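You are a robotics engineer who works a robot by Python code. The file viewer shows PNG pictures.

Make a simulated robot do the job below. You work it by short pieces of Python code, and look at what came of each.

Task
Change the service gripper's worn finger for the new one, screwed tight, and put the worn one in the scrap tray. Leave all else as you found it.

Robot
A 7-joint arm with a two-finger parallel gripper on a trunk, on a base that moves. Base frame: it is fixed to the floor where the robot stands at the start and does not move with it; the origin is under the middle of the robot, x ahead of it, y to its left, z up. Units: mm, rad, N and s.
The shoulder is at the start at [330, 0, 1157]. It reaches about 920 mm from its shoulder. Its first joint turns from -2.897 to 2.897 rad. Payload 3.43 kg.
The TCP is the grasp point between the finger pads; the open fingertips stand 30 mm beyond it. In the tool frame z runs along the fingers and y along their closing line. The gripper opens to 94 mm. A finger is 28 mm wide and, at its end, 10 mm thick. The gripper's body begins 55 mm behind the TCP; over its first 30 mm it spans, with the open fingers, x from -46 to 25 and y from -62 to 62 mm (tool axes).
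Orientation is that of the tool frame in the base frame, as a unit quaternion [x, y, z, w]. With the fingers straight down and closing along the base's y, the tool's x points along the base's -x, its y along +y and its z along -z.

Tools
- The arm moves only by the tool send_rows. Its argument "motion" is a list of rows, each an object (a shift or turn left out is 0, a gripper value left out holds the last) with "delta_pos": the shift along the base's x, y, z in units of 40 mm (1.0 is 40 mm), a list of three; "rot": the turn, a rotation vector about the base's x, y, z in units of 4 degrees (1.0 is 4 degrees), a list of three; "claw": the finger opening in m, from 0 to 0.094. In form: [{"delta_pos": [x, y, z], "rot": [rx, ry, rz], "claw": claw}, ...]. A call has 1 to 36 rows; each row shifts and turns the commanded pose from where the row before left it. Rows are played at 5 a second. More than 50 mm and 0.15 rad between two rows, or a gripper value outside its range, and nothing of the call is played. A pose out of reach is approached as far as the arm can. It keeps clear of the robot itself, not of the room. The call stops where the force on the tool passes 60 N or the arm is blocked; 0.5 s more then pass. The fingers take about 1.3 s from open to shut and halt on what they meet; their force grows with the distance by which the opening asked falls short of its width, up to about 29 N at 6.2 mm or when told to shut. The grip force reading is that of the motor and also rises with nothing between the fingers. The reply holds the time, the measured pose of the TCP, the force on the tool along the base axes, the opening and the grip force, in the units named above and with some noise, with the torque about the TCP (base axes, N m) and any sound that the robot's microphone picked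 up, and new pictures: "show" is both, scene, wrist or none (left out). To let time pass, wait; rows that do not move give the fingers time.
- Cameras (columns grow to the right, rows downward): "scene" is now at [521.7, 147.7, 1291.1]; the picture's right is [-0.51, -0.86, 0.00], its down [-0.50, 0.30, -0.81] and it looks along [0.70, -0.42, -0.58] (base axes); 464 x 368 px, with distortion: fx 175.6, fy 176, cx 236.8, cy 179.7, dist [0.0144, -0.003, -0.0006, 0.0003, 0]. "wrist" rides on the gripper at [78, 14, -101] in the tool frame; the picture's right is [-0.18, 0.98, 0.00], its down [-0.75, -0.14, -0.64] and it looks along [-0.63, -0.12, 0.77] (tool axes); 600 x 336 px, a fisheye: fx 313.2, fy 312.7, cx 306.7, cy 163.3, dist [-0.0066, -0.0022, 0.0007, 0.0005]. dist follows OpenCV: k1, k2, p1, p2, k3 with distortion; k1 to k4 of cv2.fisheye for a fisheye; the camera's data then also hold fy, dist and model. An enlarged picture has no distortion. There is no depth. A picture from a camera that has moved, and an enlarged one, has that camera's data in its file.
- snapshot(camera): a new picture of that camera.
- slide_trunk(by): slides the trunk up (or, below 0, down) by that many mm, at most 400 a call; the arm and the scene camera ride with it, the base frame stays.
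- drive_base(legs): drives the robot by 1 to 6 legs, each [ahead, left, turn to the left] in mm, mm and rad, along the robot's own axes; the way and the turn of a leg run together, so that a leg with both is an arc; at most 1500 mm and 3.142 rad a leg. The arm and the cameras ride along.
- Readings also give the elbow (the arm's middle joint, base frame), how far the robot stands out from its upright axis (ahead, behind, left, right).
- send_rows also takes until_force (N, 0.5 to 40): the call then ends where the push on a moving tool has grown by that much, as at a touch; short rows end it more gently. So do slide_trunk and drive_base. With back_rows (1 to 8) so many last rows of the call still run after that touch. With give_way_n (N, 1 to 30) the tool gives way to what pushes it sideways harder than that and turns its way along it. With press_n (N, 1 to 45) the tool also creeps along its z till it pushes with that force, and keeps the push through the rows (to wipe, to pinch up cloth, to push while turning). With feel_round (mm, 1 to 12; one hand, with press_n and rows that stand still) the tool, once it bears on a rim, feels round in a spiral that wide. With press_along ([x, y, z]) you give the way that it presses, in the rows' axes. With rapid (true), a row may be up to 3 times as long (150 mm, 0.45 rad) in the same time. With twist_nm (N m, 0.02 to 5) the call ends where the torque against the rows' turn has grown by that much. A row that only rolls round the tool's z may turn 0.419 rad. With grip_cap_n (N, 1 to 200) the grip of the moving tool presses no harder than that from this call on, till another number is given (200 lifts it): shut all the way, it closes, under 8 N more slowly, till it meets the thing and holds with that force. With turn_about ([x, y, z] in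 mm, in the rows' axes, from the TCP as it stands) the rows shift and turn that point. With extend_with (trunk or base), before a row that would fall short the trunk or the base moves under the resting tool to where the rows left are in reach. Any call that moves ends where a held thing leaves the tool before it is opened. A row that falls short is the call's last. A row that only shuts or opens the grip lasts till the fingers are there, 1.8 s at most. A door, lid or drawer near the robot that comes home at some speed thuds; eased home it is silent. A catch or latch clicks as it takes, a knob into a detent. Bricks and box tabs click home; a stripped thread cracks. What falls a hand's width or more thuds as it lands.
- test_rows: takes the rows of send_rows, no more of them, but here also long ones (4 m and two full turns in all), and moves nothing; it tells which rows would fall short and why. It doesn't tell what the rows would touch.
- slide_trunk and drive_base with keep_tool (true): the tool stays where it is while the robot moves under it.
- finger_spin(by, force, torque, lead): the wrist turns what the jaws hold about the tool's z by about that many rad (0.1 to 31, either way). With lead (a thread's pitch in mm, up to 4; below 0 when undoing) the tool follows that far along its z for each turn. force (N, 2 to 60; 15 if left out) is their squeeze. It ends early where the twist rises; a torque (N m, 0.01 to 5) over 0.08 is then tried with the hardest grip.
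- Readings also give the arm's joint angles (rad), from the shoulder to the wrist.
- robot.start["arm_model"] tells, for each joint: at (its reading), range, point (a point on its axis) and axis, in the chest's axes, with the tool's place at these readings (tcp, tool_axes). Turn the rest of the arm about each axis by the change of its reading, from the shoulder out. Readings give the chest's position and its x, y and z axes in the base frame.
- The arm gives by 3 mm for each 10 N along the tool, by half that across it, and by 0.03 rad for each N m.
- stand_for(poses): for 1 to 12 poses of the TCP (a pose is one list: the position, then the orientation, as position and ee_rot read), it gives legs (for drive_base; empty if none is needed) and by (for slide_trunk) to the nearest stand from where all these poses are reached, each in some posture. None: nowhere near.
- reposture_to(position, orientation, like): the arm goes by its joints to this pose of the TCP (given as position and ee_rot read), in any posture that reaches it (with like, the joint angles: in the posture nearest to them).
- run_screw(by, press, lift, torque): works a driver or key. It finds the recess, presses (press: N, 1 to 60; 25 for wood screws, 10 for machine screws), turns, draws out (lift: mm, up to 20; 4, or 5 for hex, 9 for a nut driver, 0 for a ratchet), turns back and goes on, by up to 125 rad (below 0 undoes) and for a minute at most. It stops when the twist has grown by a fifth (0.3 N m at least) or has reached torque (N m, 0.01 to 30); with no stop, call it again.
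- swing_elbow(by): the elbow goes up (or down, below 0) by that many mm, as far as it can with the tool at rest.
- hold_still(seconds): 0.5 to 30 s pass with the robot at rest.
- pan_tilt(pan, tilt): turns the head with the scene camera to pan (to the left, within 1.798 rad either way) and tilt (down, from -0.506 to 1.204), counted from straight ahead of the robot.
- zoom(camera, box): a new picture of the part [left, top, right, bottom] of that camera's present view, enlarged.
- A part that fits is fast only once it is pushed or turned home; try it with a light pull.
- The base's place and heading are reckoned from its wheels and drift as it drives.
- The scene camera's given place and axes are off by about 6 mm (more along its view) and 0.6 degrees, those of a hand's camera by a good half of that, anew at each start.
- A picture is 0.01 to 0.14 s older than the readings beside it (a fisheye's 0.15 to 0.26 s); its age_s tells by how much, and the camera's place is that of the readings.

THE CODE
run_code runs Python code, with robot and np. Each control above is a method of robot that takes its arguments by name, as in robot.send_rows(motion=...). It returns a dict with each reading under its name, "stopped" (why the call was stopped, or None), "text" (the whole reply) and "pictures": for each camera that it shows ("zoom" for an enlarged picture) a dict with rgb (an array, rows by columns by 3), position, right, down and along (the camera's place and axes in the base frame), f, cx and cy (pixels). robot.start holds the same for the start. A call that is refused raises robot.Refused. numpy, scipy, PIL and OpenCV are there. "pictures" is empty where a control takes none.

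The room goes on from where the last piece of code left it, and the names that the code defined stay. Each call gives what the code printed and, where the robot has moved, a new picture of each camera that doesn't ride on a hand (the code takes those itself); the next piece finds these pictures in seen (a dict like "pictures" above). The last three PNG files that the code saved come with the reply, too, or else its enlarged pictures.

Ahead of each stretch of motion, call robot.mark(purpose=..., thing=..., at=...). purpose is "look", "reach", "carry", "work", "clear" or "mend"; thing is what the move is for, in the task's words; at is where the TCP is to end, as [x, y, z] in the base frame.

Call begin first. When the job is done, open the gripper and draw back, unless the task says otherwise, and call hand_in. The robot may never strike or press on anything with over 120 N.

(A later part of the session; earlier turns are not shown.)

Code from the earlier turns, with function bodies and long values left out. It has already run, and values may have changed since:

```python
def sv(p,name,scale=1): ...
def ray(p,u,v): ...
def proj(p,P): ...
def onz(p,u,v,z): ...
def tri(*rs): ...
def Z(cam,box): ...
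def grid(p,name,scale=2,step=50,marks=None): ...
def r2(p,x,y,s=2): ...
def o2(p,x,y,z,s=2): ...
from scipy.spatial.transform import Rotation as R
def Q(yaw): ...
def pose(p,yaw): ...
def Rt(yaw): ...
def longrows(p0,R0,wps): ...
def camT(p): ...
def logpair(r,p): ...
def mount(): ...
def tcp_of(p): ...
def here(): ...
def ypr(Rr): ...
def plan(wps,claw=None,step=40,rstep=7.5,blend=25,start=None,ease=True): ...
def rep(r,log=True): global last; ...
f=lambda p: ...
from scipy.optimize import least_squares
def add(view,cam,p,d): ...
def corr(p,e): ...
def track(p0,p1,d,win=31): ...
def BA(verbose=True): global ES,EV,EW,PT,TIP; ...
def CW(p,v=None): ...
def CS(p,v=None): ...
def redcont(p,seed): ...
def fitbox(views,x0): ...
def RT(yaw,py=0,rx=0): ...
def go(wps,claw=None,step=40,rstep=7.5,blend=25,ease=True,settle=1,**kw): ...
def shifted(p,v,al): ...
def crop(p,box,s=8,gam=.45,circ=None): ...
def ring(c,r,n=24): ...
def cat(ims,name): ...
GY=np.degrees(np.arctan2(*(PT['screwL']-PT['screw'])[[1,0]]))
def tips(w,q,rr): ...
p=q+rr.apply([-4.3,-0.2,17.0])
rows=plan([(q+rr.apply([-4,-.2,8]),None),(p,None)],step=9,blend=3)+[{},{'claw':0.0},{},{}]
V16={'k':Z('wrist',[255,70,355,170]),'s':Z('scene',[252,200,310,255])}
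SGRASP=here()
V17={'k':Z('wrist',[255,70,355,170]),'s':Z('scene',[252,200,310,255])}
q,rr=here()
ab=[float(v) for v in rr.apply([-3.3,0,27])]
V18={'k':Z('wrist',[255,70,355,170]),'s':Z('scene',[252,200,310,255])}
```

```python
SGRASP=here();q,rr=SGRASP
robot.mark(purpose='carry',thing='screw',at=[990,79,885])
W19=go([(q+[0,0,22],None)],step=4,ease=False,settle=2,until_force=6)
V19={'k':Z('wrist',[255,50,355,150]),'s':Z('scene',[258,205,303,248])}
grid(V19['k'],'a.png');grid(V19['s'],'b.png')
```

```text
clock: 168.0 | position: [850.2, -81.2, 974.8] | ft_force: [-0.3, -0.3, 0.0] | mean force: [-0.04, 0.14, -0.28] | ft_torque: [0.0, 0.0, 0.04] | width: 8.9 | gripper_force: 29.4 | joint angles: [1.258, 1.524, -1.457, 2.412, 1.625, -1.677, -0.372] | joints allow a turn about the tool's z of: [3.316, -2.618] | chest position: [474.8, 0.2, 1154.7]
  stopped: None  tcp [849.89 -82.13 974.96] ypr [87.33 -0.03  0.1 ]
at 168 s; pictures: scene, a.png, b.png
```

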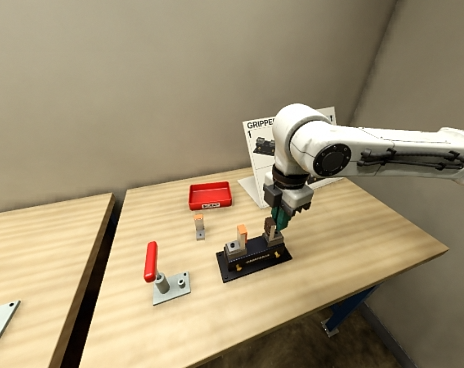

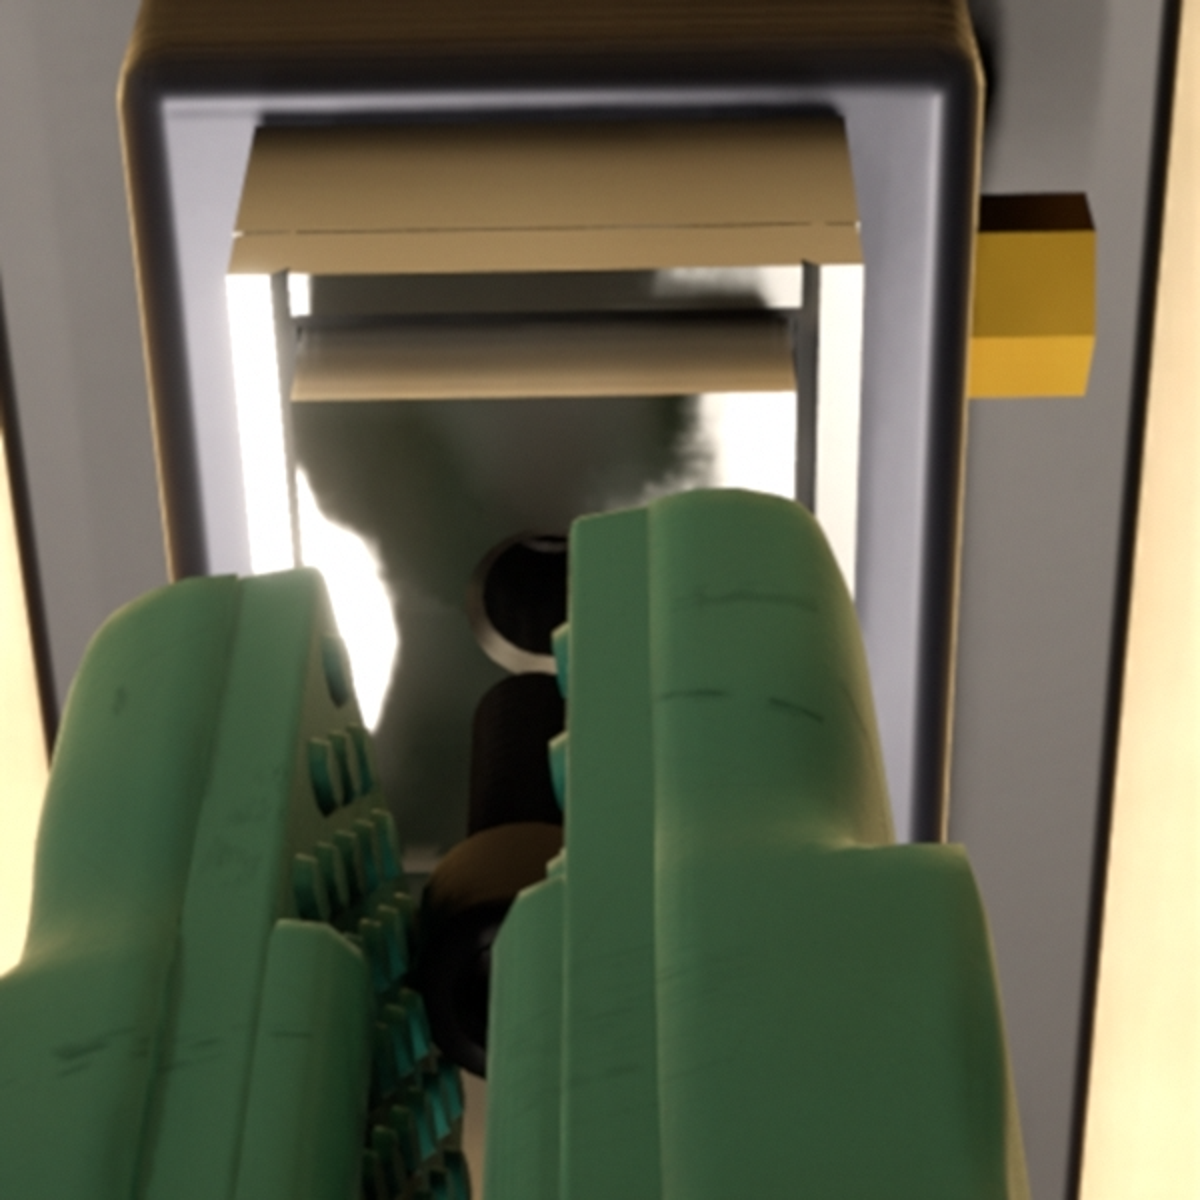

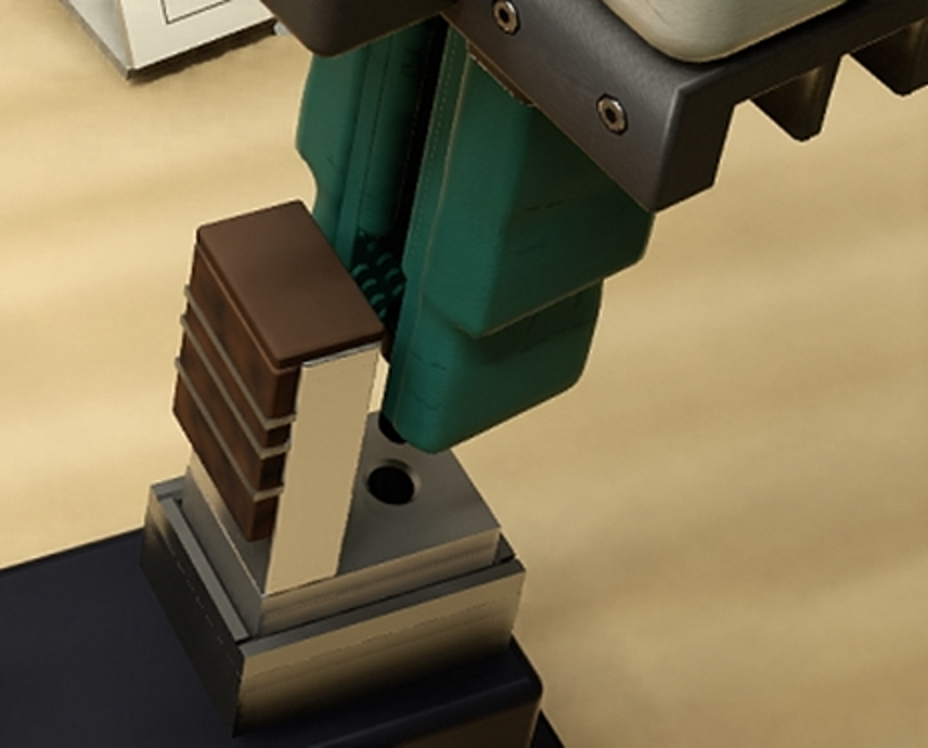

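```python
def intool(p,x,y,z,T):
    o,d=r2(p,x,y);o=T[1].inv().apply(o-T[0]);d=T[1].inv().apply(d);return o+d*(z-o[2])/d[2]
T19=here();q,rr=T19
ST=intool(CW(V19['k']),535,731,46.5,T19);print('screw tip in tool',ST)
NY=np.degrees(np.arctan2(*(PT['nNL']+PT['nFL']-PT['nNR']-PT['nFR'])[[1,0]]))-90;print(NY,PT['nhole'])
un=np.array([np.cos(np.radians(NY)),np.sin(np.radians(NY)),0])
a=PT['nhole']+[0,0,9]-RT(NY).apply(ST)-3*un;print(a)
W20=go([((q[0],q[1]-4,1040),None),((a[0]-3,a[1]+1,1035),RT(NY)),(a,RT(NY))],step=35,blend=20,settle=3)
V20={'k':Z('wrist',[255,50,355,150]),'s':Z('scene',[178,205,223,248])}
grid(V20['k'],'a.png');grid(V20['s'],'b.png')
```

```text
screw tip in tool [-4.78 -0.33 46.5 ]
-22.65882575962482 [993.88  77.45 850.37]
[986.83  80.75 905.87]
clock: 173.1 | position: [986.6, 79.9, 905.6] | ft_force: [-0.5, -0.4, 0.3] | mean force: [0.05, 0.04, 0.11] | ft_torque: [-0.02, -0.02, 0.03] | width: 8.9 | gripper_force: 29.0 | joint angles: [0.66, 1.625, -1.735, 1.922, 1.559, -1.4, 1.651] | joints allow a turn about the tool's z of: [1.222, -4.538] | chest position: [472.8, 1.1, 1153.6]
  stopped: None  tcp [987.63  81.21 905.98] ypr [-22.26  -0.35  -0.22]
at 173 s; pictures: scene, a.png, b.png
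```

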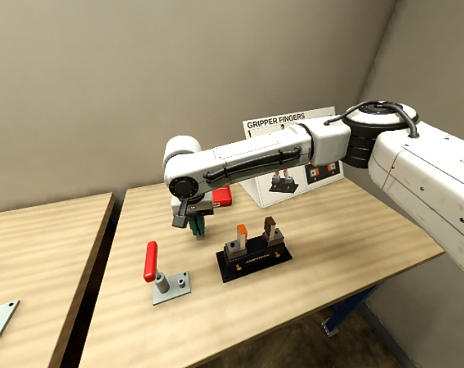

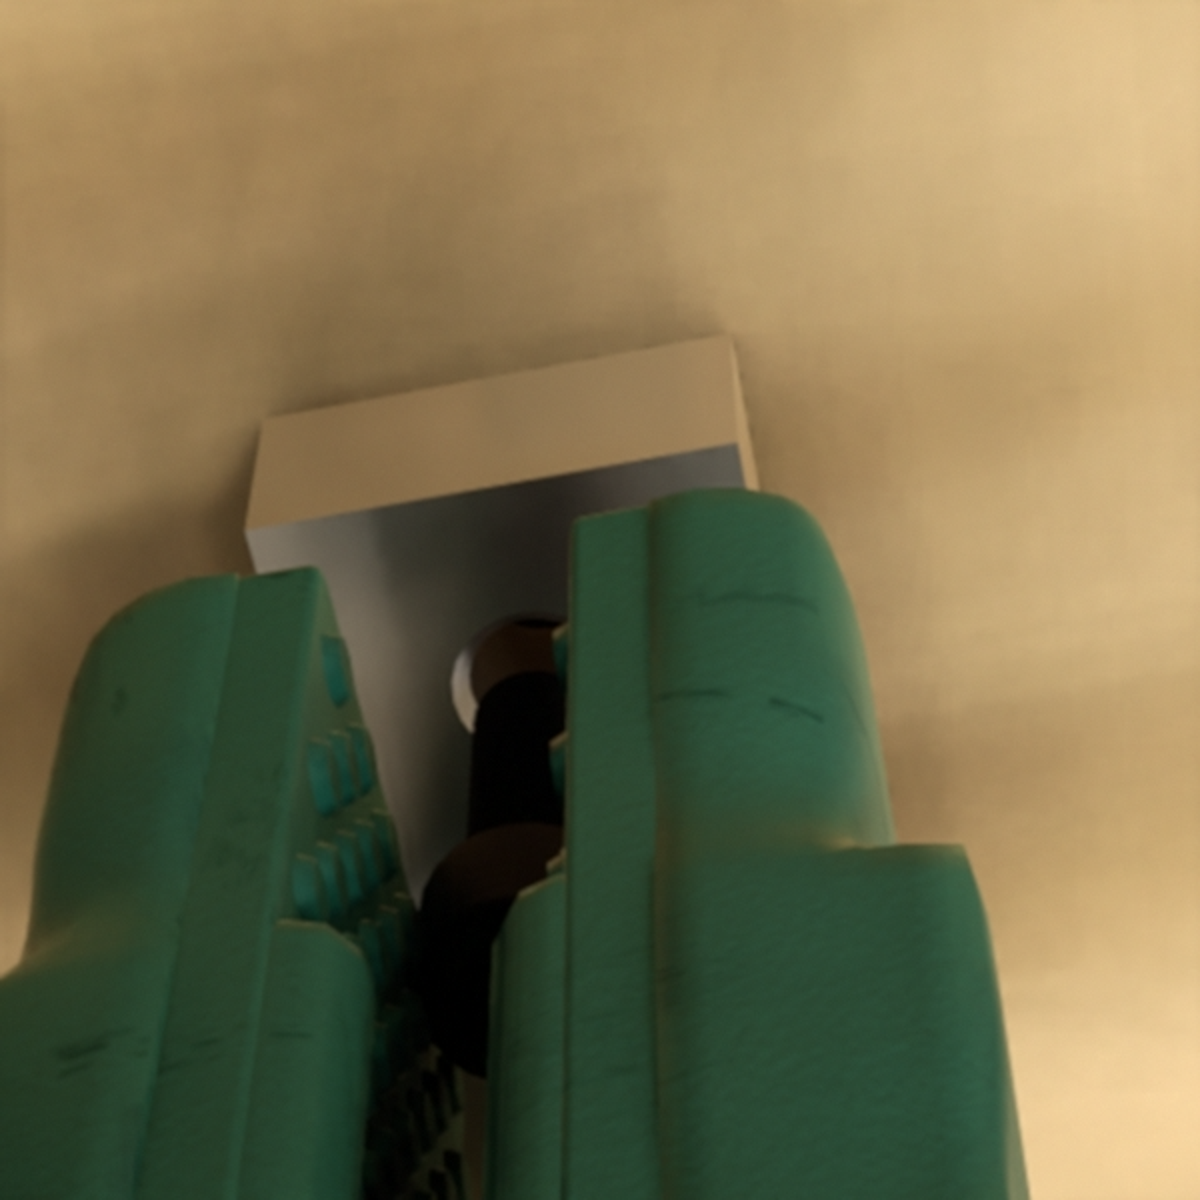

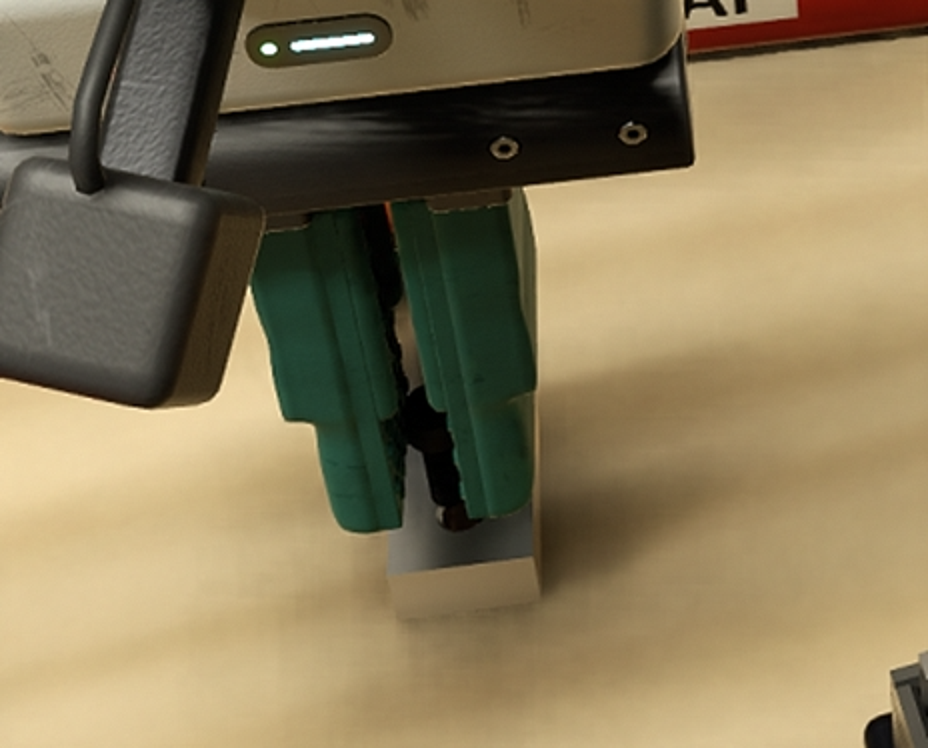

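```python
T20=here();q,rr=T20;a_=CW(V20['k']);b_=CS(V20['s'])
for z in (849,850.4,852):
    A=o2(a_,246,530,z);B=o2(a_,738,444,z);print(z,np.linalg.norm(A-B),np.degrees(np.arctan2(*(B-A)[[1,0]]))-90,(A+B)/2,o2(a_,537,686,z))
print('ref worn width',np.linalg.norm(o2(CW(V19['k']),291,402,916.75)-o2(CW(V19['k']),797,390,916.75)),(o2(CW(V19['k']),291,402,916.75)+o2(CW(V19['k']),797,390,916.75))/2,o2(CW(V19['k']),555,601,916.75))
print(tri(r2(a_,246,530),r2(b_,533,557)),tri(r2(a_,738,444),r2(b_,388,575)))
tip=q+rr.apply(ST);print('tip',tip,tri(r2(a_,535,731),r2(b_,451,494)))
hole=o2(a_,537,686,850.4);print(hole,tri(r2(a_,537,686),r2(b_,460,512)))
cat([crop(a_,(200,280,310,420),s=6,circ=ring(hole,4.1)+ring(tip,2.9)),crop(b_,(200,210,255,280),s=12,circ=ring(hole,4.1)+ring(tip,2.9))],'a.png')
```

```text
849 24.171080034426573 -22.604751156761978 [985.02  81.1  849.  ] [995.21  76.95 849.  ]
850.4 23.95431778806379 -22.604751156761978 [984.46  81.52 850.4 ] [994.56  77.41 850.4 ]
852 23.70658950650635 -22.60475115676222 [983.82  82.   852.  ] [993.82  77.93 852.  ]
ref worn width 24.109644693556188 [847.36 -88.26 916.75] [849.49 -77.65 916.75]
(array([980.61,  69.71, 848.33]), [0.01, 0.01]) (array([990.25,  91.82, 847.76]), [0.15, 0.15])
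tip [992.21  78.91 859.52] (array([993.82,  77.95, 856.05]), [0.16, 0.16])
[994.56  77.41 850.4 ] (array([995.53,  76.75, 848.25]), [0.04, 0.04])
at 173 s; pictures: a.png
```

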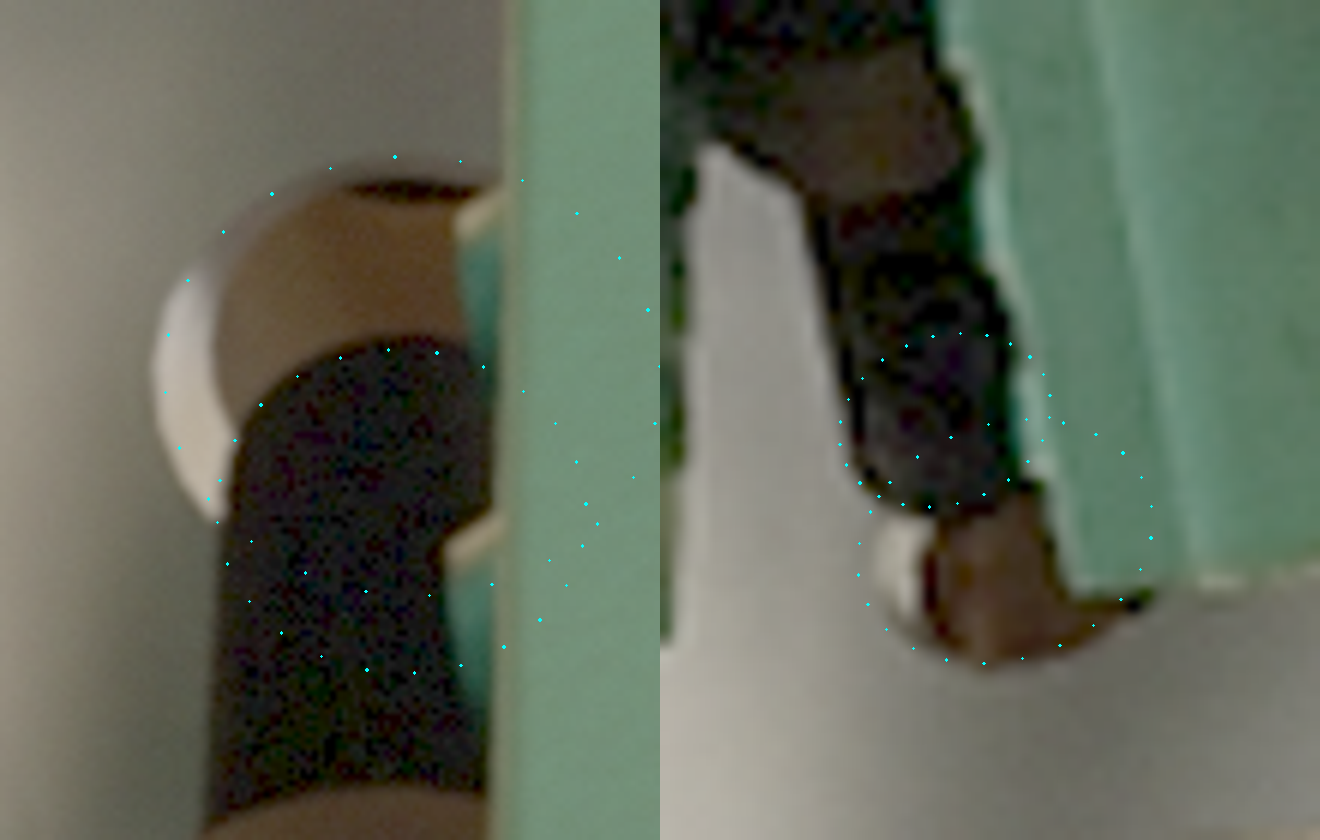

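```python
d=hole-tip+[0.1,-0.1,0]
W21=go([(q+[d[0],d[1],-3.5],None),(q+[d[0],d[1],-6.5],None)],step=4,blend=1,ease=False,settle=3)
V21={'k':Z('wrist',[255,50,355,150]),'s':Z('scene',[178,205,223,248])}
q,rr=here();a_=CW(V21['k']);b_=CS(V21['s']);tip=q+rr.apply(ST)
grid(a_,'b.png');print(tip,hole)
cat([crop(a_,(200,280,310,420),s=6,circ=ring([tip[0],tip[1],850.4],4.3)),crop(b_,(200,210,255,280),s=12,circ=ring([tip[0],tip[1],850.4],4.3))],'a.png')
```

```text
clock: 174.2 | position: [990.4, 78.0, 899.7] | ft_force: [0.2, -0.4, -0.6] | mean force: [0.34, 0.01, 0.04] | ft_torque: [0.01, -0.01, 0.0] | width: 8.9 | gripper_force: 29.4 | joint angles: [0.66, 1.613, -1.745, 1.913, 1.545, -1.395, 1.644] | joints allow a turn about the tool's z of: [1.396, -4.538] | chest position: [472.8, 1.1, 1153.6]
  stopped: None  tcp [990.04  78.68 898.19] ypr [-22.33  -0.36  -0.24]
[994.63  76.37 851.72] [994.56  77.41 850.4 ]
at 174 s; pictures: scene, b.png, a.png
```

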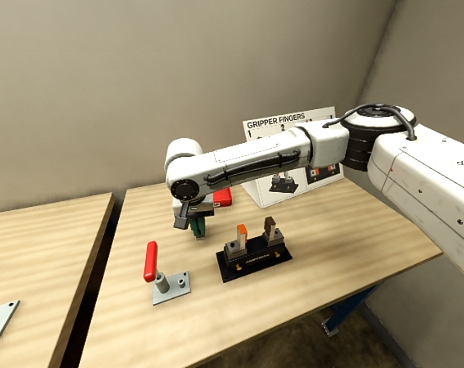

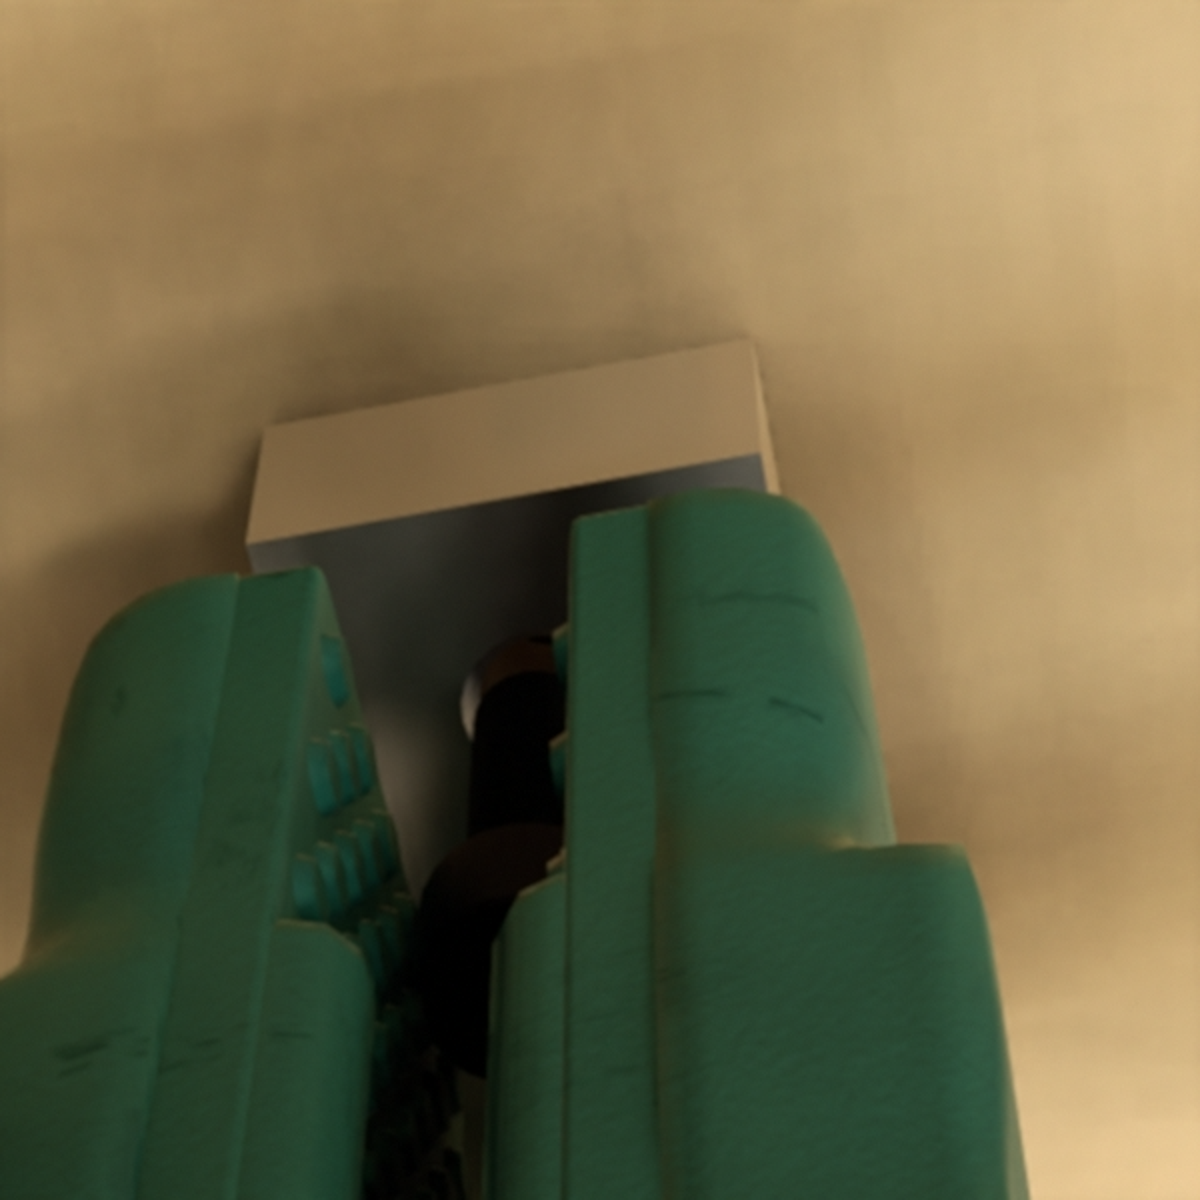

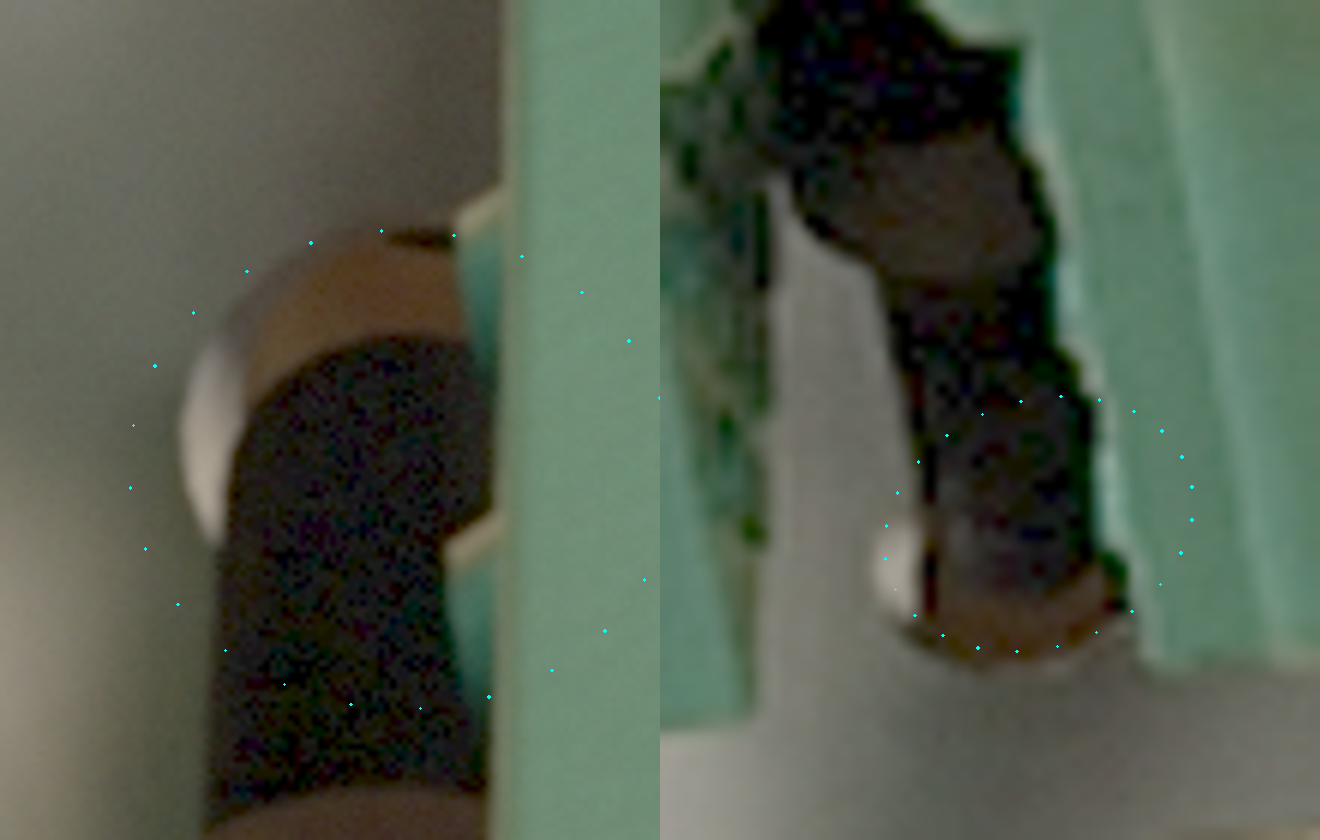

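```python
W22=go([(q+[0.1,0.6,-1.5],None),(q+[0.1,0.6,-13],None)],step=2,blend=.5,ease=False,settle=2,until_force=3)
V22={'k':Z('wrist',[255,50,355,150]),'s':Z('scene',[178,205,223,248])}
grid(V22['k'],'a.png');grid(V22['s'],'b.png')
```

```text
clock: 176.2 | position: [989.1, 79.9, 886.2] | ft_force: [0.7, 0.8, -0.9] | mean force: [-0.07, 0.25, -0.17] | ft_torque: [0.0, -0.03, 0.02] | width: 8.9 | gripper_force: 28.9 | joint angles: [0.654, 1.593, -1.763, 1.909, 1.52, -1.384, 1.648] | joints allow a turn about the tool's z of: [1.396, -4.538] | chest position: [472.8, 1.1, 1153.6]
  stopped: None  tcp [988.88  79.8  886.65] ypr [-22.3   -0.26  -0.25]
at 176 s; pictures: scene, a.png, b.png
```

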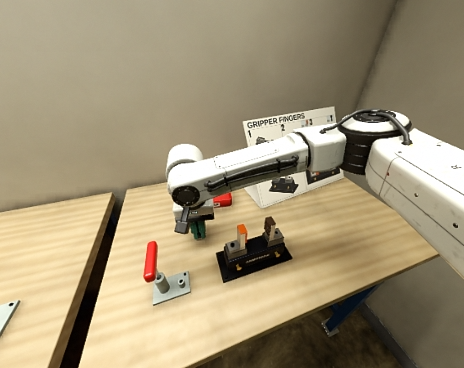

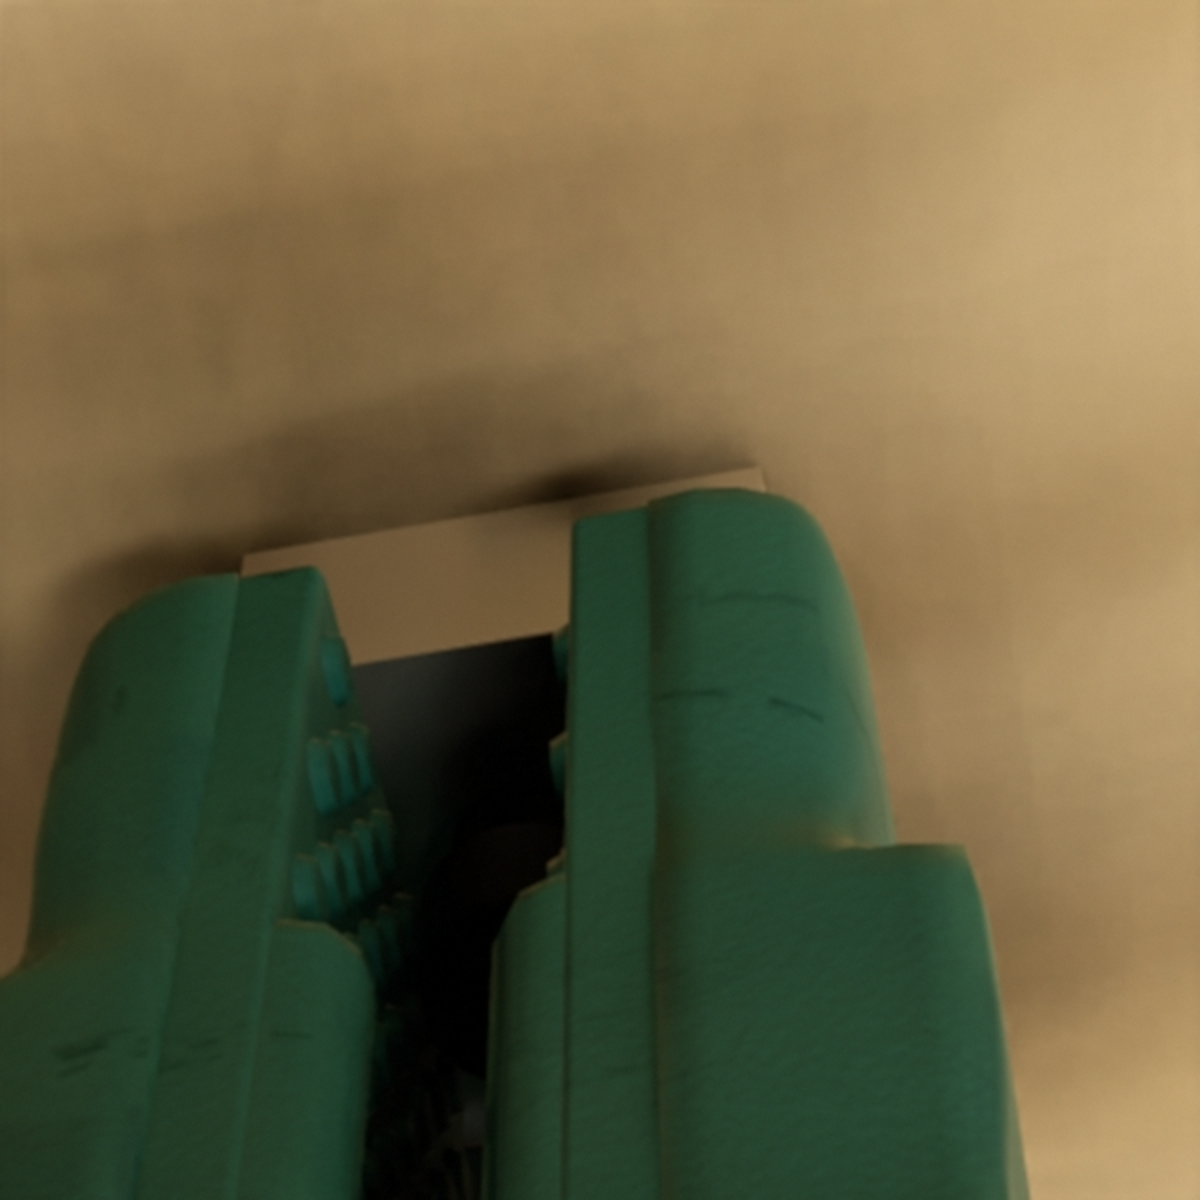

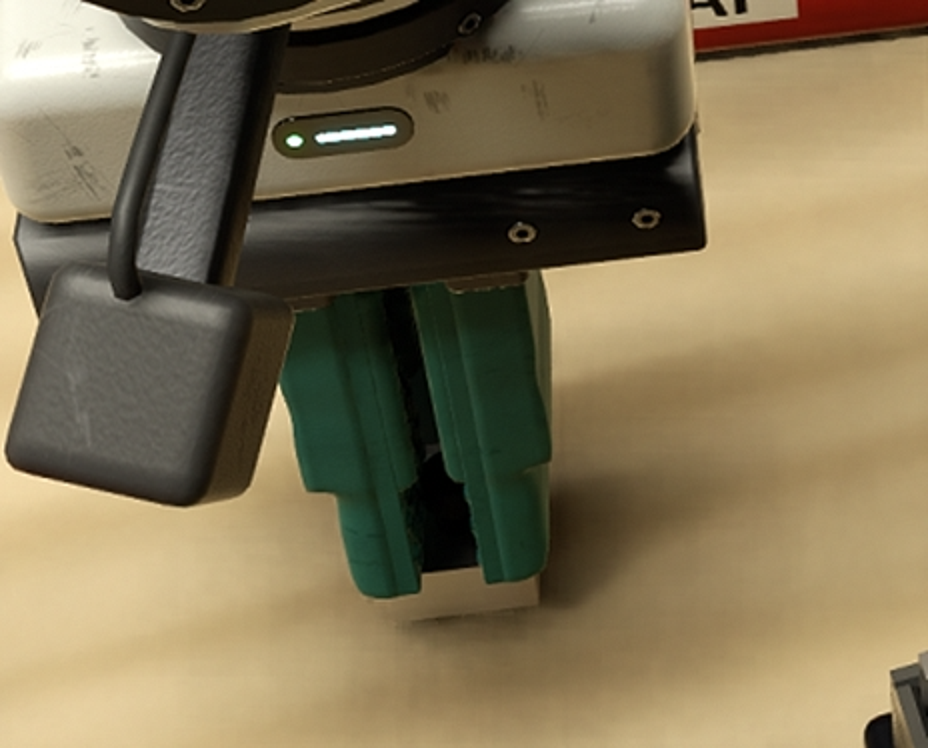

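```python
q,rr=here()
robot.mark(purpose='clear',thing='screw',at=[q[0]-3,q[1]+1,1030])
rep(robot.send_rows(motion=[{'claw':0.020}]),False)
wc=np.mean([PT[n] for n in('wNR','wNL','wFR','wFL')],0);a=wc+[0,0,13];print(a)
robot.mark(purpose='reach',thing='worn finger',at=list(a))
rows=plan([((q[0]-8,q[1]+3,1030),None),((a[0],a[1],1030),RT(GY)),(a,RT(GY))],step=35,blend=20,claw=44)+[{},{},{}]
print(robot.test_rows(motion=rows)['text'])
W23=rep(robot.send_rows(motion=rows))
V23={'k':Z('wrist',[215,20,395,200]),'s':Z('scene',[245,190,310,255]),'n':Z('scene',[178,205,223,248]),'tray':Z('scene',[184,175,238,218])}
grid(V23['k'],'a.png');grid(V23['n'],'b.png');grid(V23['tray'],'c.png')
```

```text
clock: 177.4 | position: [990.9, 80.4, 887.5] | ft_force: [1.1, 0.9, -0.1] | mean force: [0.17, 0.01, 0.01] | ft_torque: [-0.01, 0.04, 0.0] | width: 19.8 | gripper_force: 0.0 | joint angles: [0.654, 1.59, -1.759, 1.901, 1.531, -1.386, 1.637] | joints allow a turn about the tool's z of: [1.396, -4.538] | chest position: [472.8, 1.1, 1153.6]
  stopped: None  tcp [990.92  81.52 885.27] ypr [-22.19   0.11   0.09]
[854.18 -55.37 981.57]
every row is in reach
clock: 182.3 | position: [853.7, -56.3, 982.0] | ft_force: [0.0, 0.5, -0.1] | mean force: [-0.26, -0.19, -0.42] | ft_torque: [0.0, -0.03, 0.01] | width: 44.0 | gripper_force: 0.1 | joint angles: [1.199, 1.574, -1.457, 2.412, 1.658, -1.637, -0.136] | joints allow a turn about the tool's z of: [3.142, -2.793] | chest position: [473.6, 1.7, 1153.9]
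  stopped: None  tcp [855.61 -57.27 980.64] ypr [77.45 -0.11  0.36]
at 182 s; pictures: scene, a.png, b.png, c.png
```

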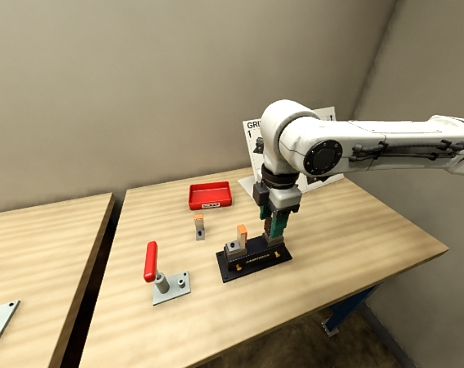

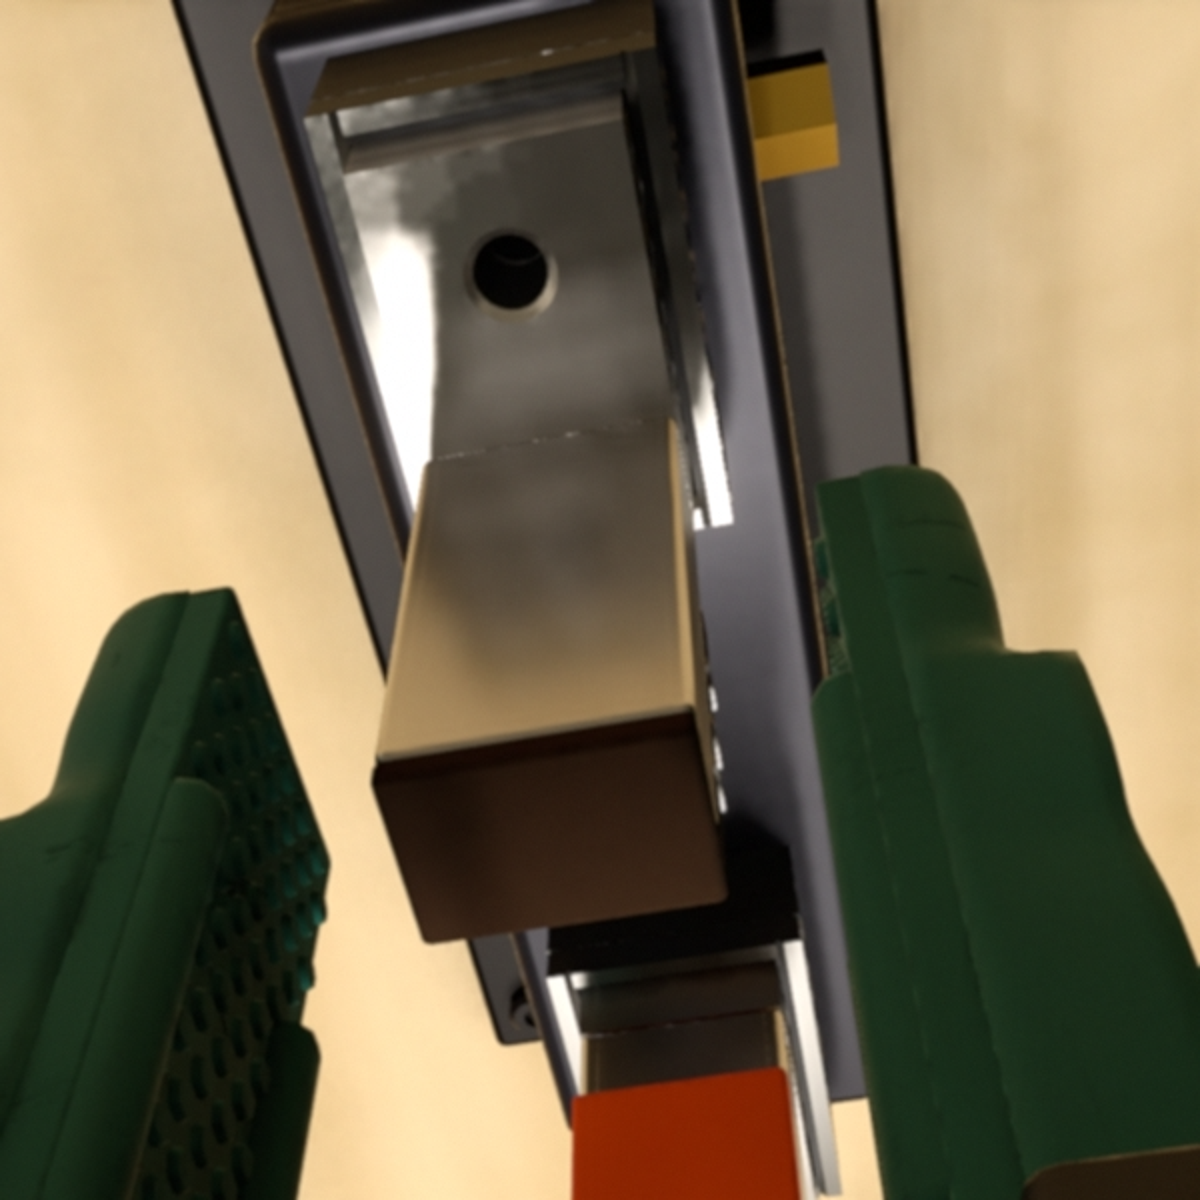

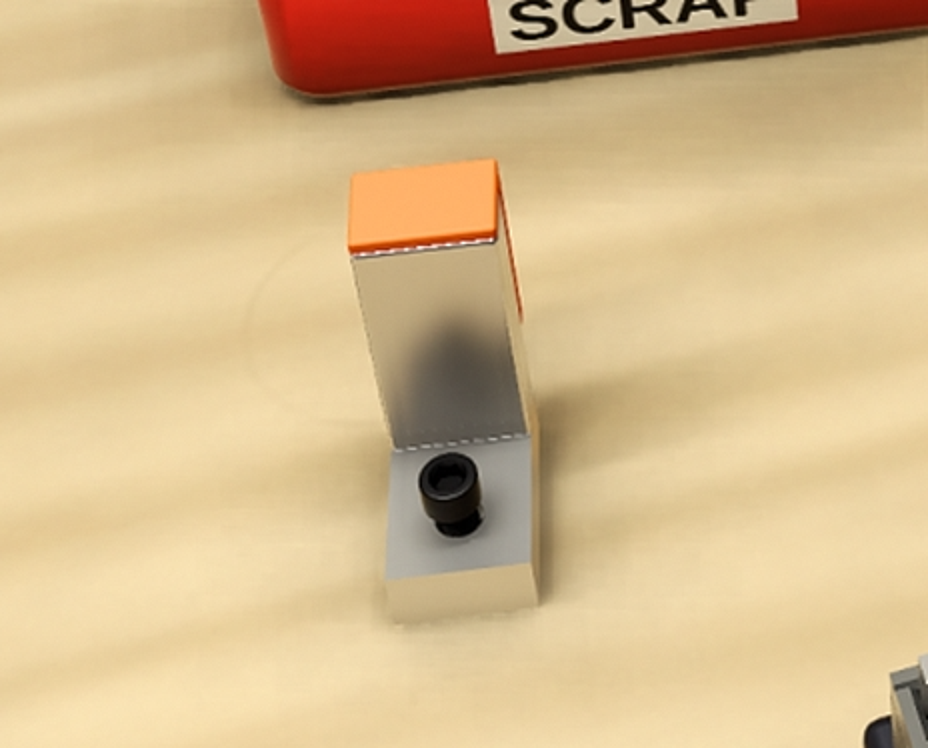

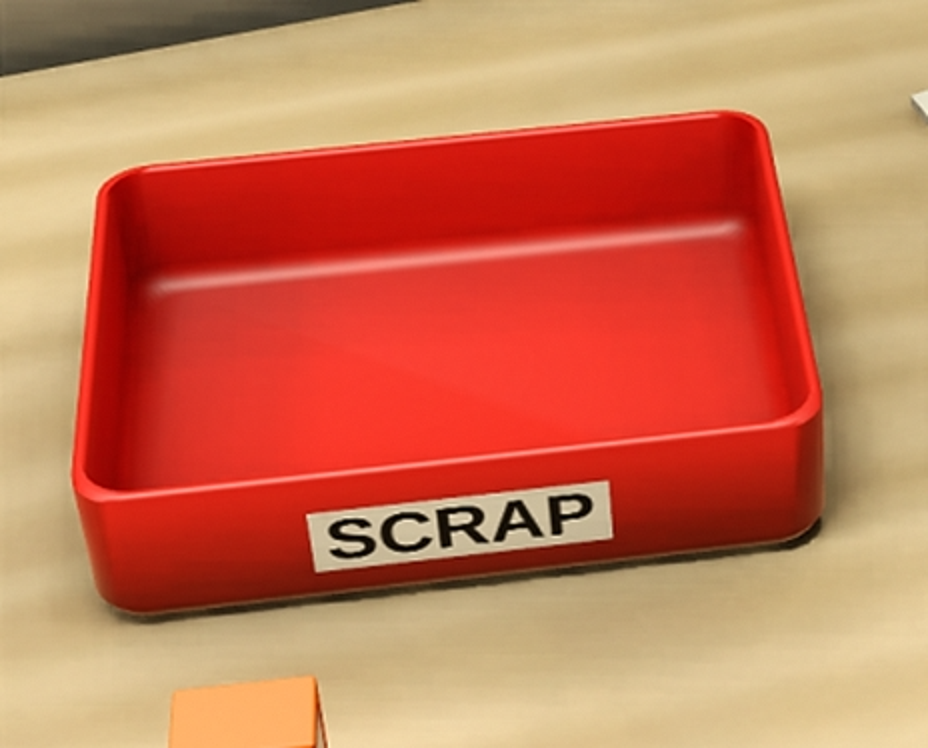

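```python
T23=here();q,rr=T23;a_=CW(V23['k'])
FM=dict(tBR=(15.2,-11.8,64),tBL=(15.2,11.8,64),tFL=(30.8,11.8,64),tFR=(30.8,-11.8,64),hole=(0,0,12),eR=(-11,-12,12),eL=(-11,12,12),bR=(-11,-12,0),bL=(-11,12,0),kR=(15,-12,12),kL=(15,12,12))
def fitpose(views,x0,M=FM,tilt=.3,zs=50):
    def res(x):
        Rr=R.from_euler('zyx',x[3:6],degrees=True);o=[]
        for p,d in views:
            o.append((proj(p,Rr.apply([M[k] for k in d])+x[:3])*2+.5-np.array(list(d.values()))).ravel()/2)
        return np.concatenate(o+[(x[4:6]-x0[4:6])/tilt,[(x[2]-x0[2])/zs]])
    s=least_squares(res,np.array(x0,float));print('pose',s.x,'res px',(s.fun[:-3]*2).round(1));return s.x[:3],R.from_euler('zyx',s.x[3:6],degrees=True)
d23=dict(tBR=(374,781),tBL=(696,728),tFL=(727,900),tFR=(424,944),hole=(511,274),eR=(343,175),eL=(624,120))
WP=fitpose([(a_,d23)],np.array([849,-78,904.7,GY,0,0]))
print(rr.inv().apply(WP[0]+WP[1].apply([23,0,64])-q))
b_=CS(V23['tray'])
for z in (868,872):print([o2(b_,x,y,z) for x,y in((70,505),(828,415),(762,106),(100,170))])
print(o2(b_,130,615,838.3),o2(b_,790,540,838.3))
```

```text
pose [851.32 -77.37 903.98  76.96   0.02  -0.17] res px [-1.9 -0.9  0.5  0.8  0.5 -0.7  0.9  0.  -0.3  2.5  0.3 -0.9  0.  -0.7]
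[-2.56 -0.34 12.75]
[array([1117.39,   69.6 ,  868.  ]), array([1062.13,  -71.44,  868.  ]), array([1162.25, -111.61,  868.  ]), array([1219.08,   28.3 ,  868.  ])]
[array([1113.02,   70.39,  872.  ]), array([1058.29,  -69.3 ,  872.  ]), array([1157.45, -109.08,  872.  ]), array([1213.73,   29.49,  872.  ])]
[1112.55   63.73  838.3 ] [1061.44  -61.28  838.3 ]
at 182 s; pictures: none, as the robot has not moved
```

```python
d=rr.apply([-1.8,-0.3,-0.5])
W24=rep(robot.send_rows(motion=[{'delta_pos':list(d/40),'claw':0.0},{'claw':0.0},{},{},{}]))
V24={'k':Z('wrist',[215,20,395,200])};T24=here();q,rr=T24
TR=np.array([1140,-21,917.3])
robot.mark(purpose='carry',thing='worn finger',at=list(TR))
W25=go([(q+[0,0,14],None)],step=5,ease=False,settle=0,until_force=8)
V25={'k':Z('wrist',[215,20,395,200]),'s':Z('scene',[245,190,310,255])}
grid(V24['k'],'a.png');grid(V25['k'],'b.png');grid(V25['s'],'c.png')
```

```text
clock: 183.4 | position: [854.6, -56.3, 982.3] | ft_force: [-0.8, 0.6, 0.0] | mean force: [-0.44, 0.32, 0.13] | ft_torque: [0.04, 0.01, -0.01] | width: 23.5 | gripper_force: 28.6 | joint angles: [1.196, 1.574, -1.457, 2.409, 1.66, -1.637, -0.134] | joints allow a turn about the tool's z of: [3.142, -2.793] | chest position: [473.6, 1.8, 1153.9]
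  stopped: None  tcp [854.52 -56.63 981.89] ypr [77.39 -0.07  0.4 ]
clock: 184.6 | position: [854.9, -56.9, 996.4] | ft_force: [0.7, 1.4, -0.6] | ft_torque: [0.0, 0.02, 0.03] | width: 23.5 | gripper_force: 29.7 | joint angles: [1.196, 1.593, -1.417, 2.405, 1.7, -1.649, -0.134] | joints allow a turn about the tool's z of: [3.142, -2.793] | chest position: [473.6, 1.7, 1153.9]
  stopped: None  tcp [853.63 -56.53 996.77] ypr [77.42 -0.06  0.4 ]
at 185 s; pictures: scene, a.png, b.png, c.png
```

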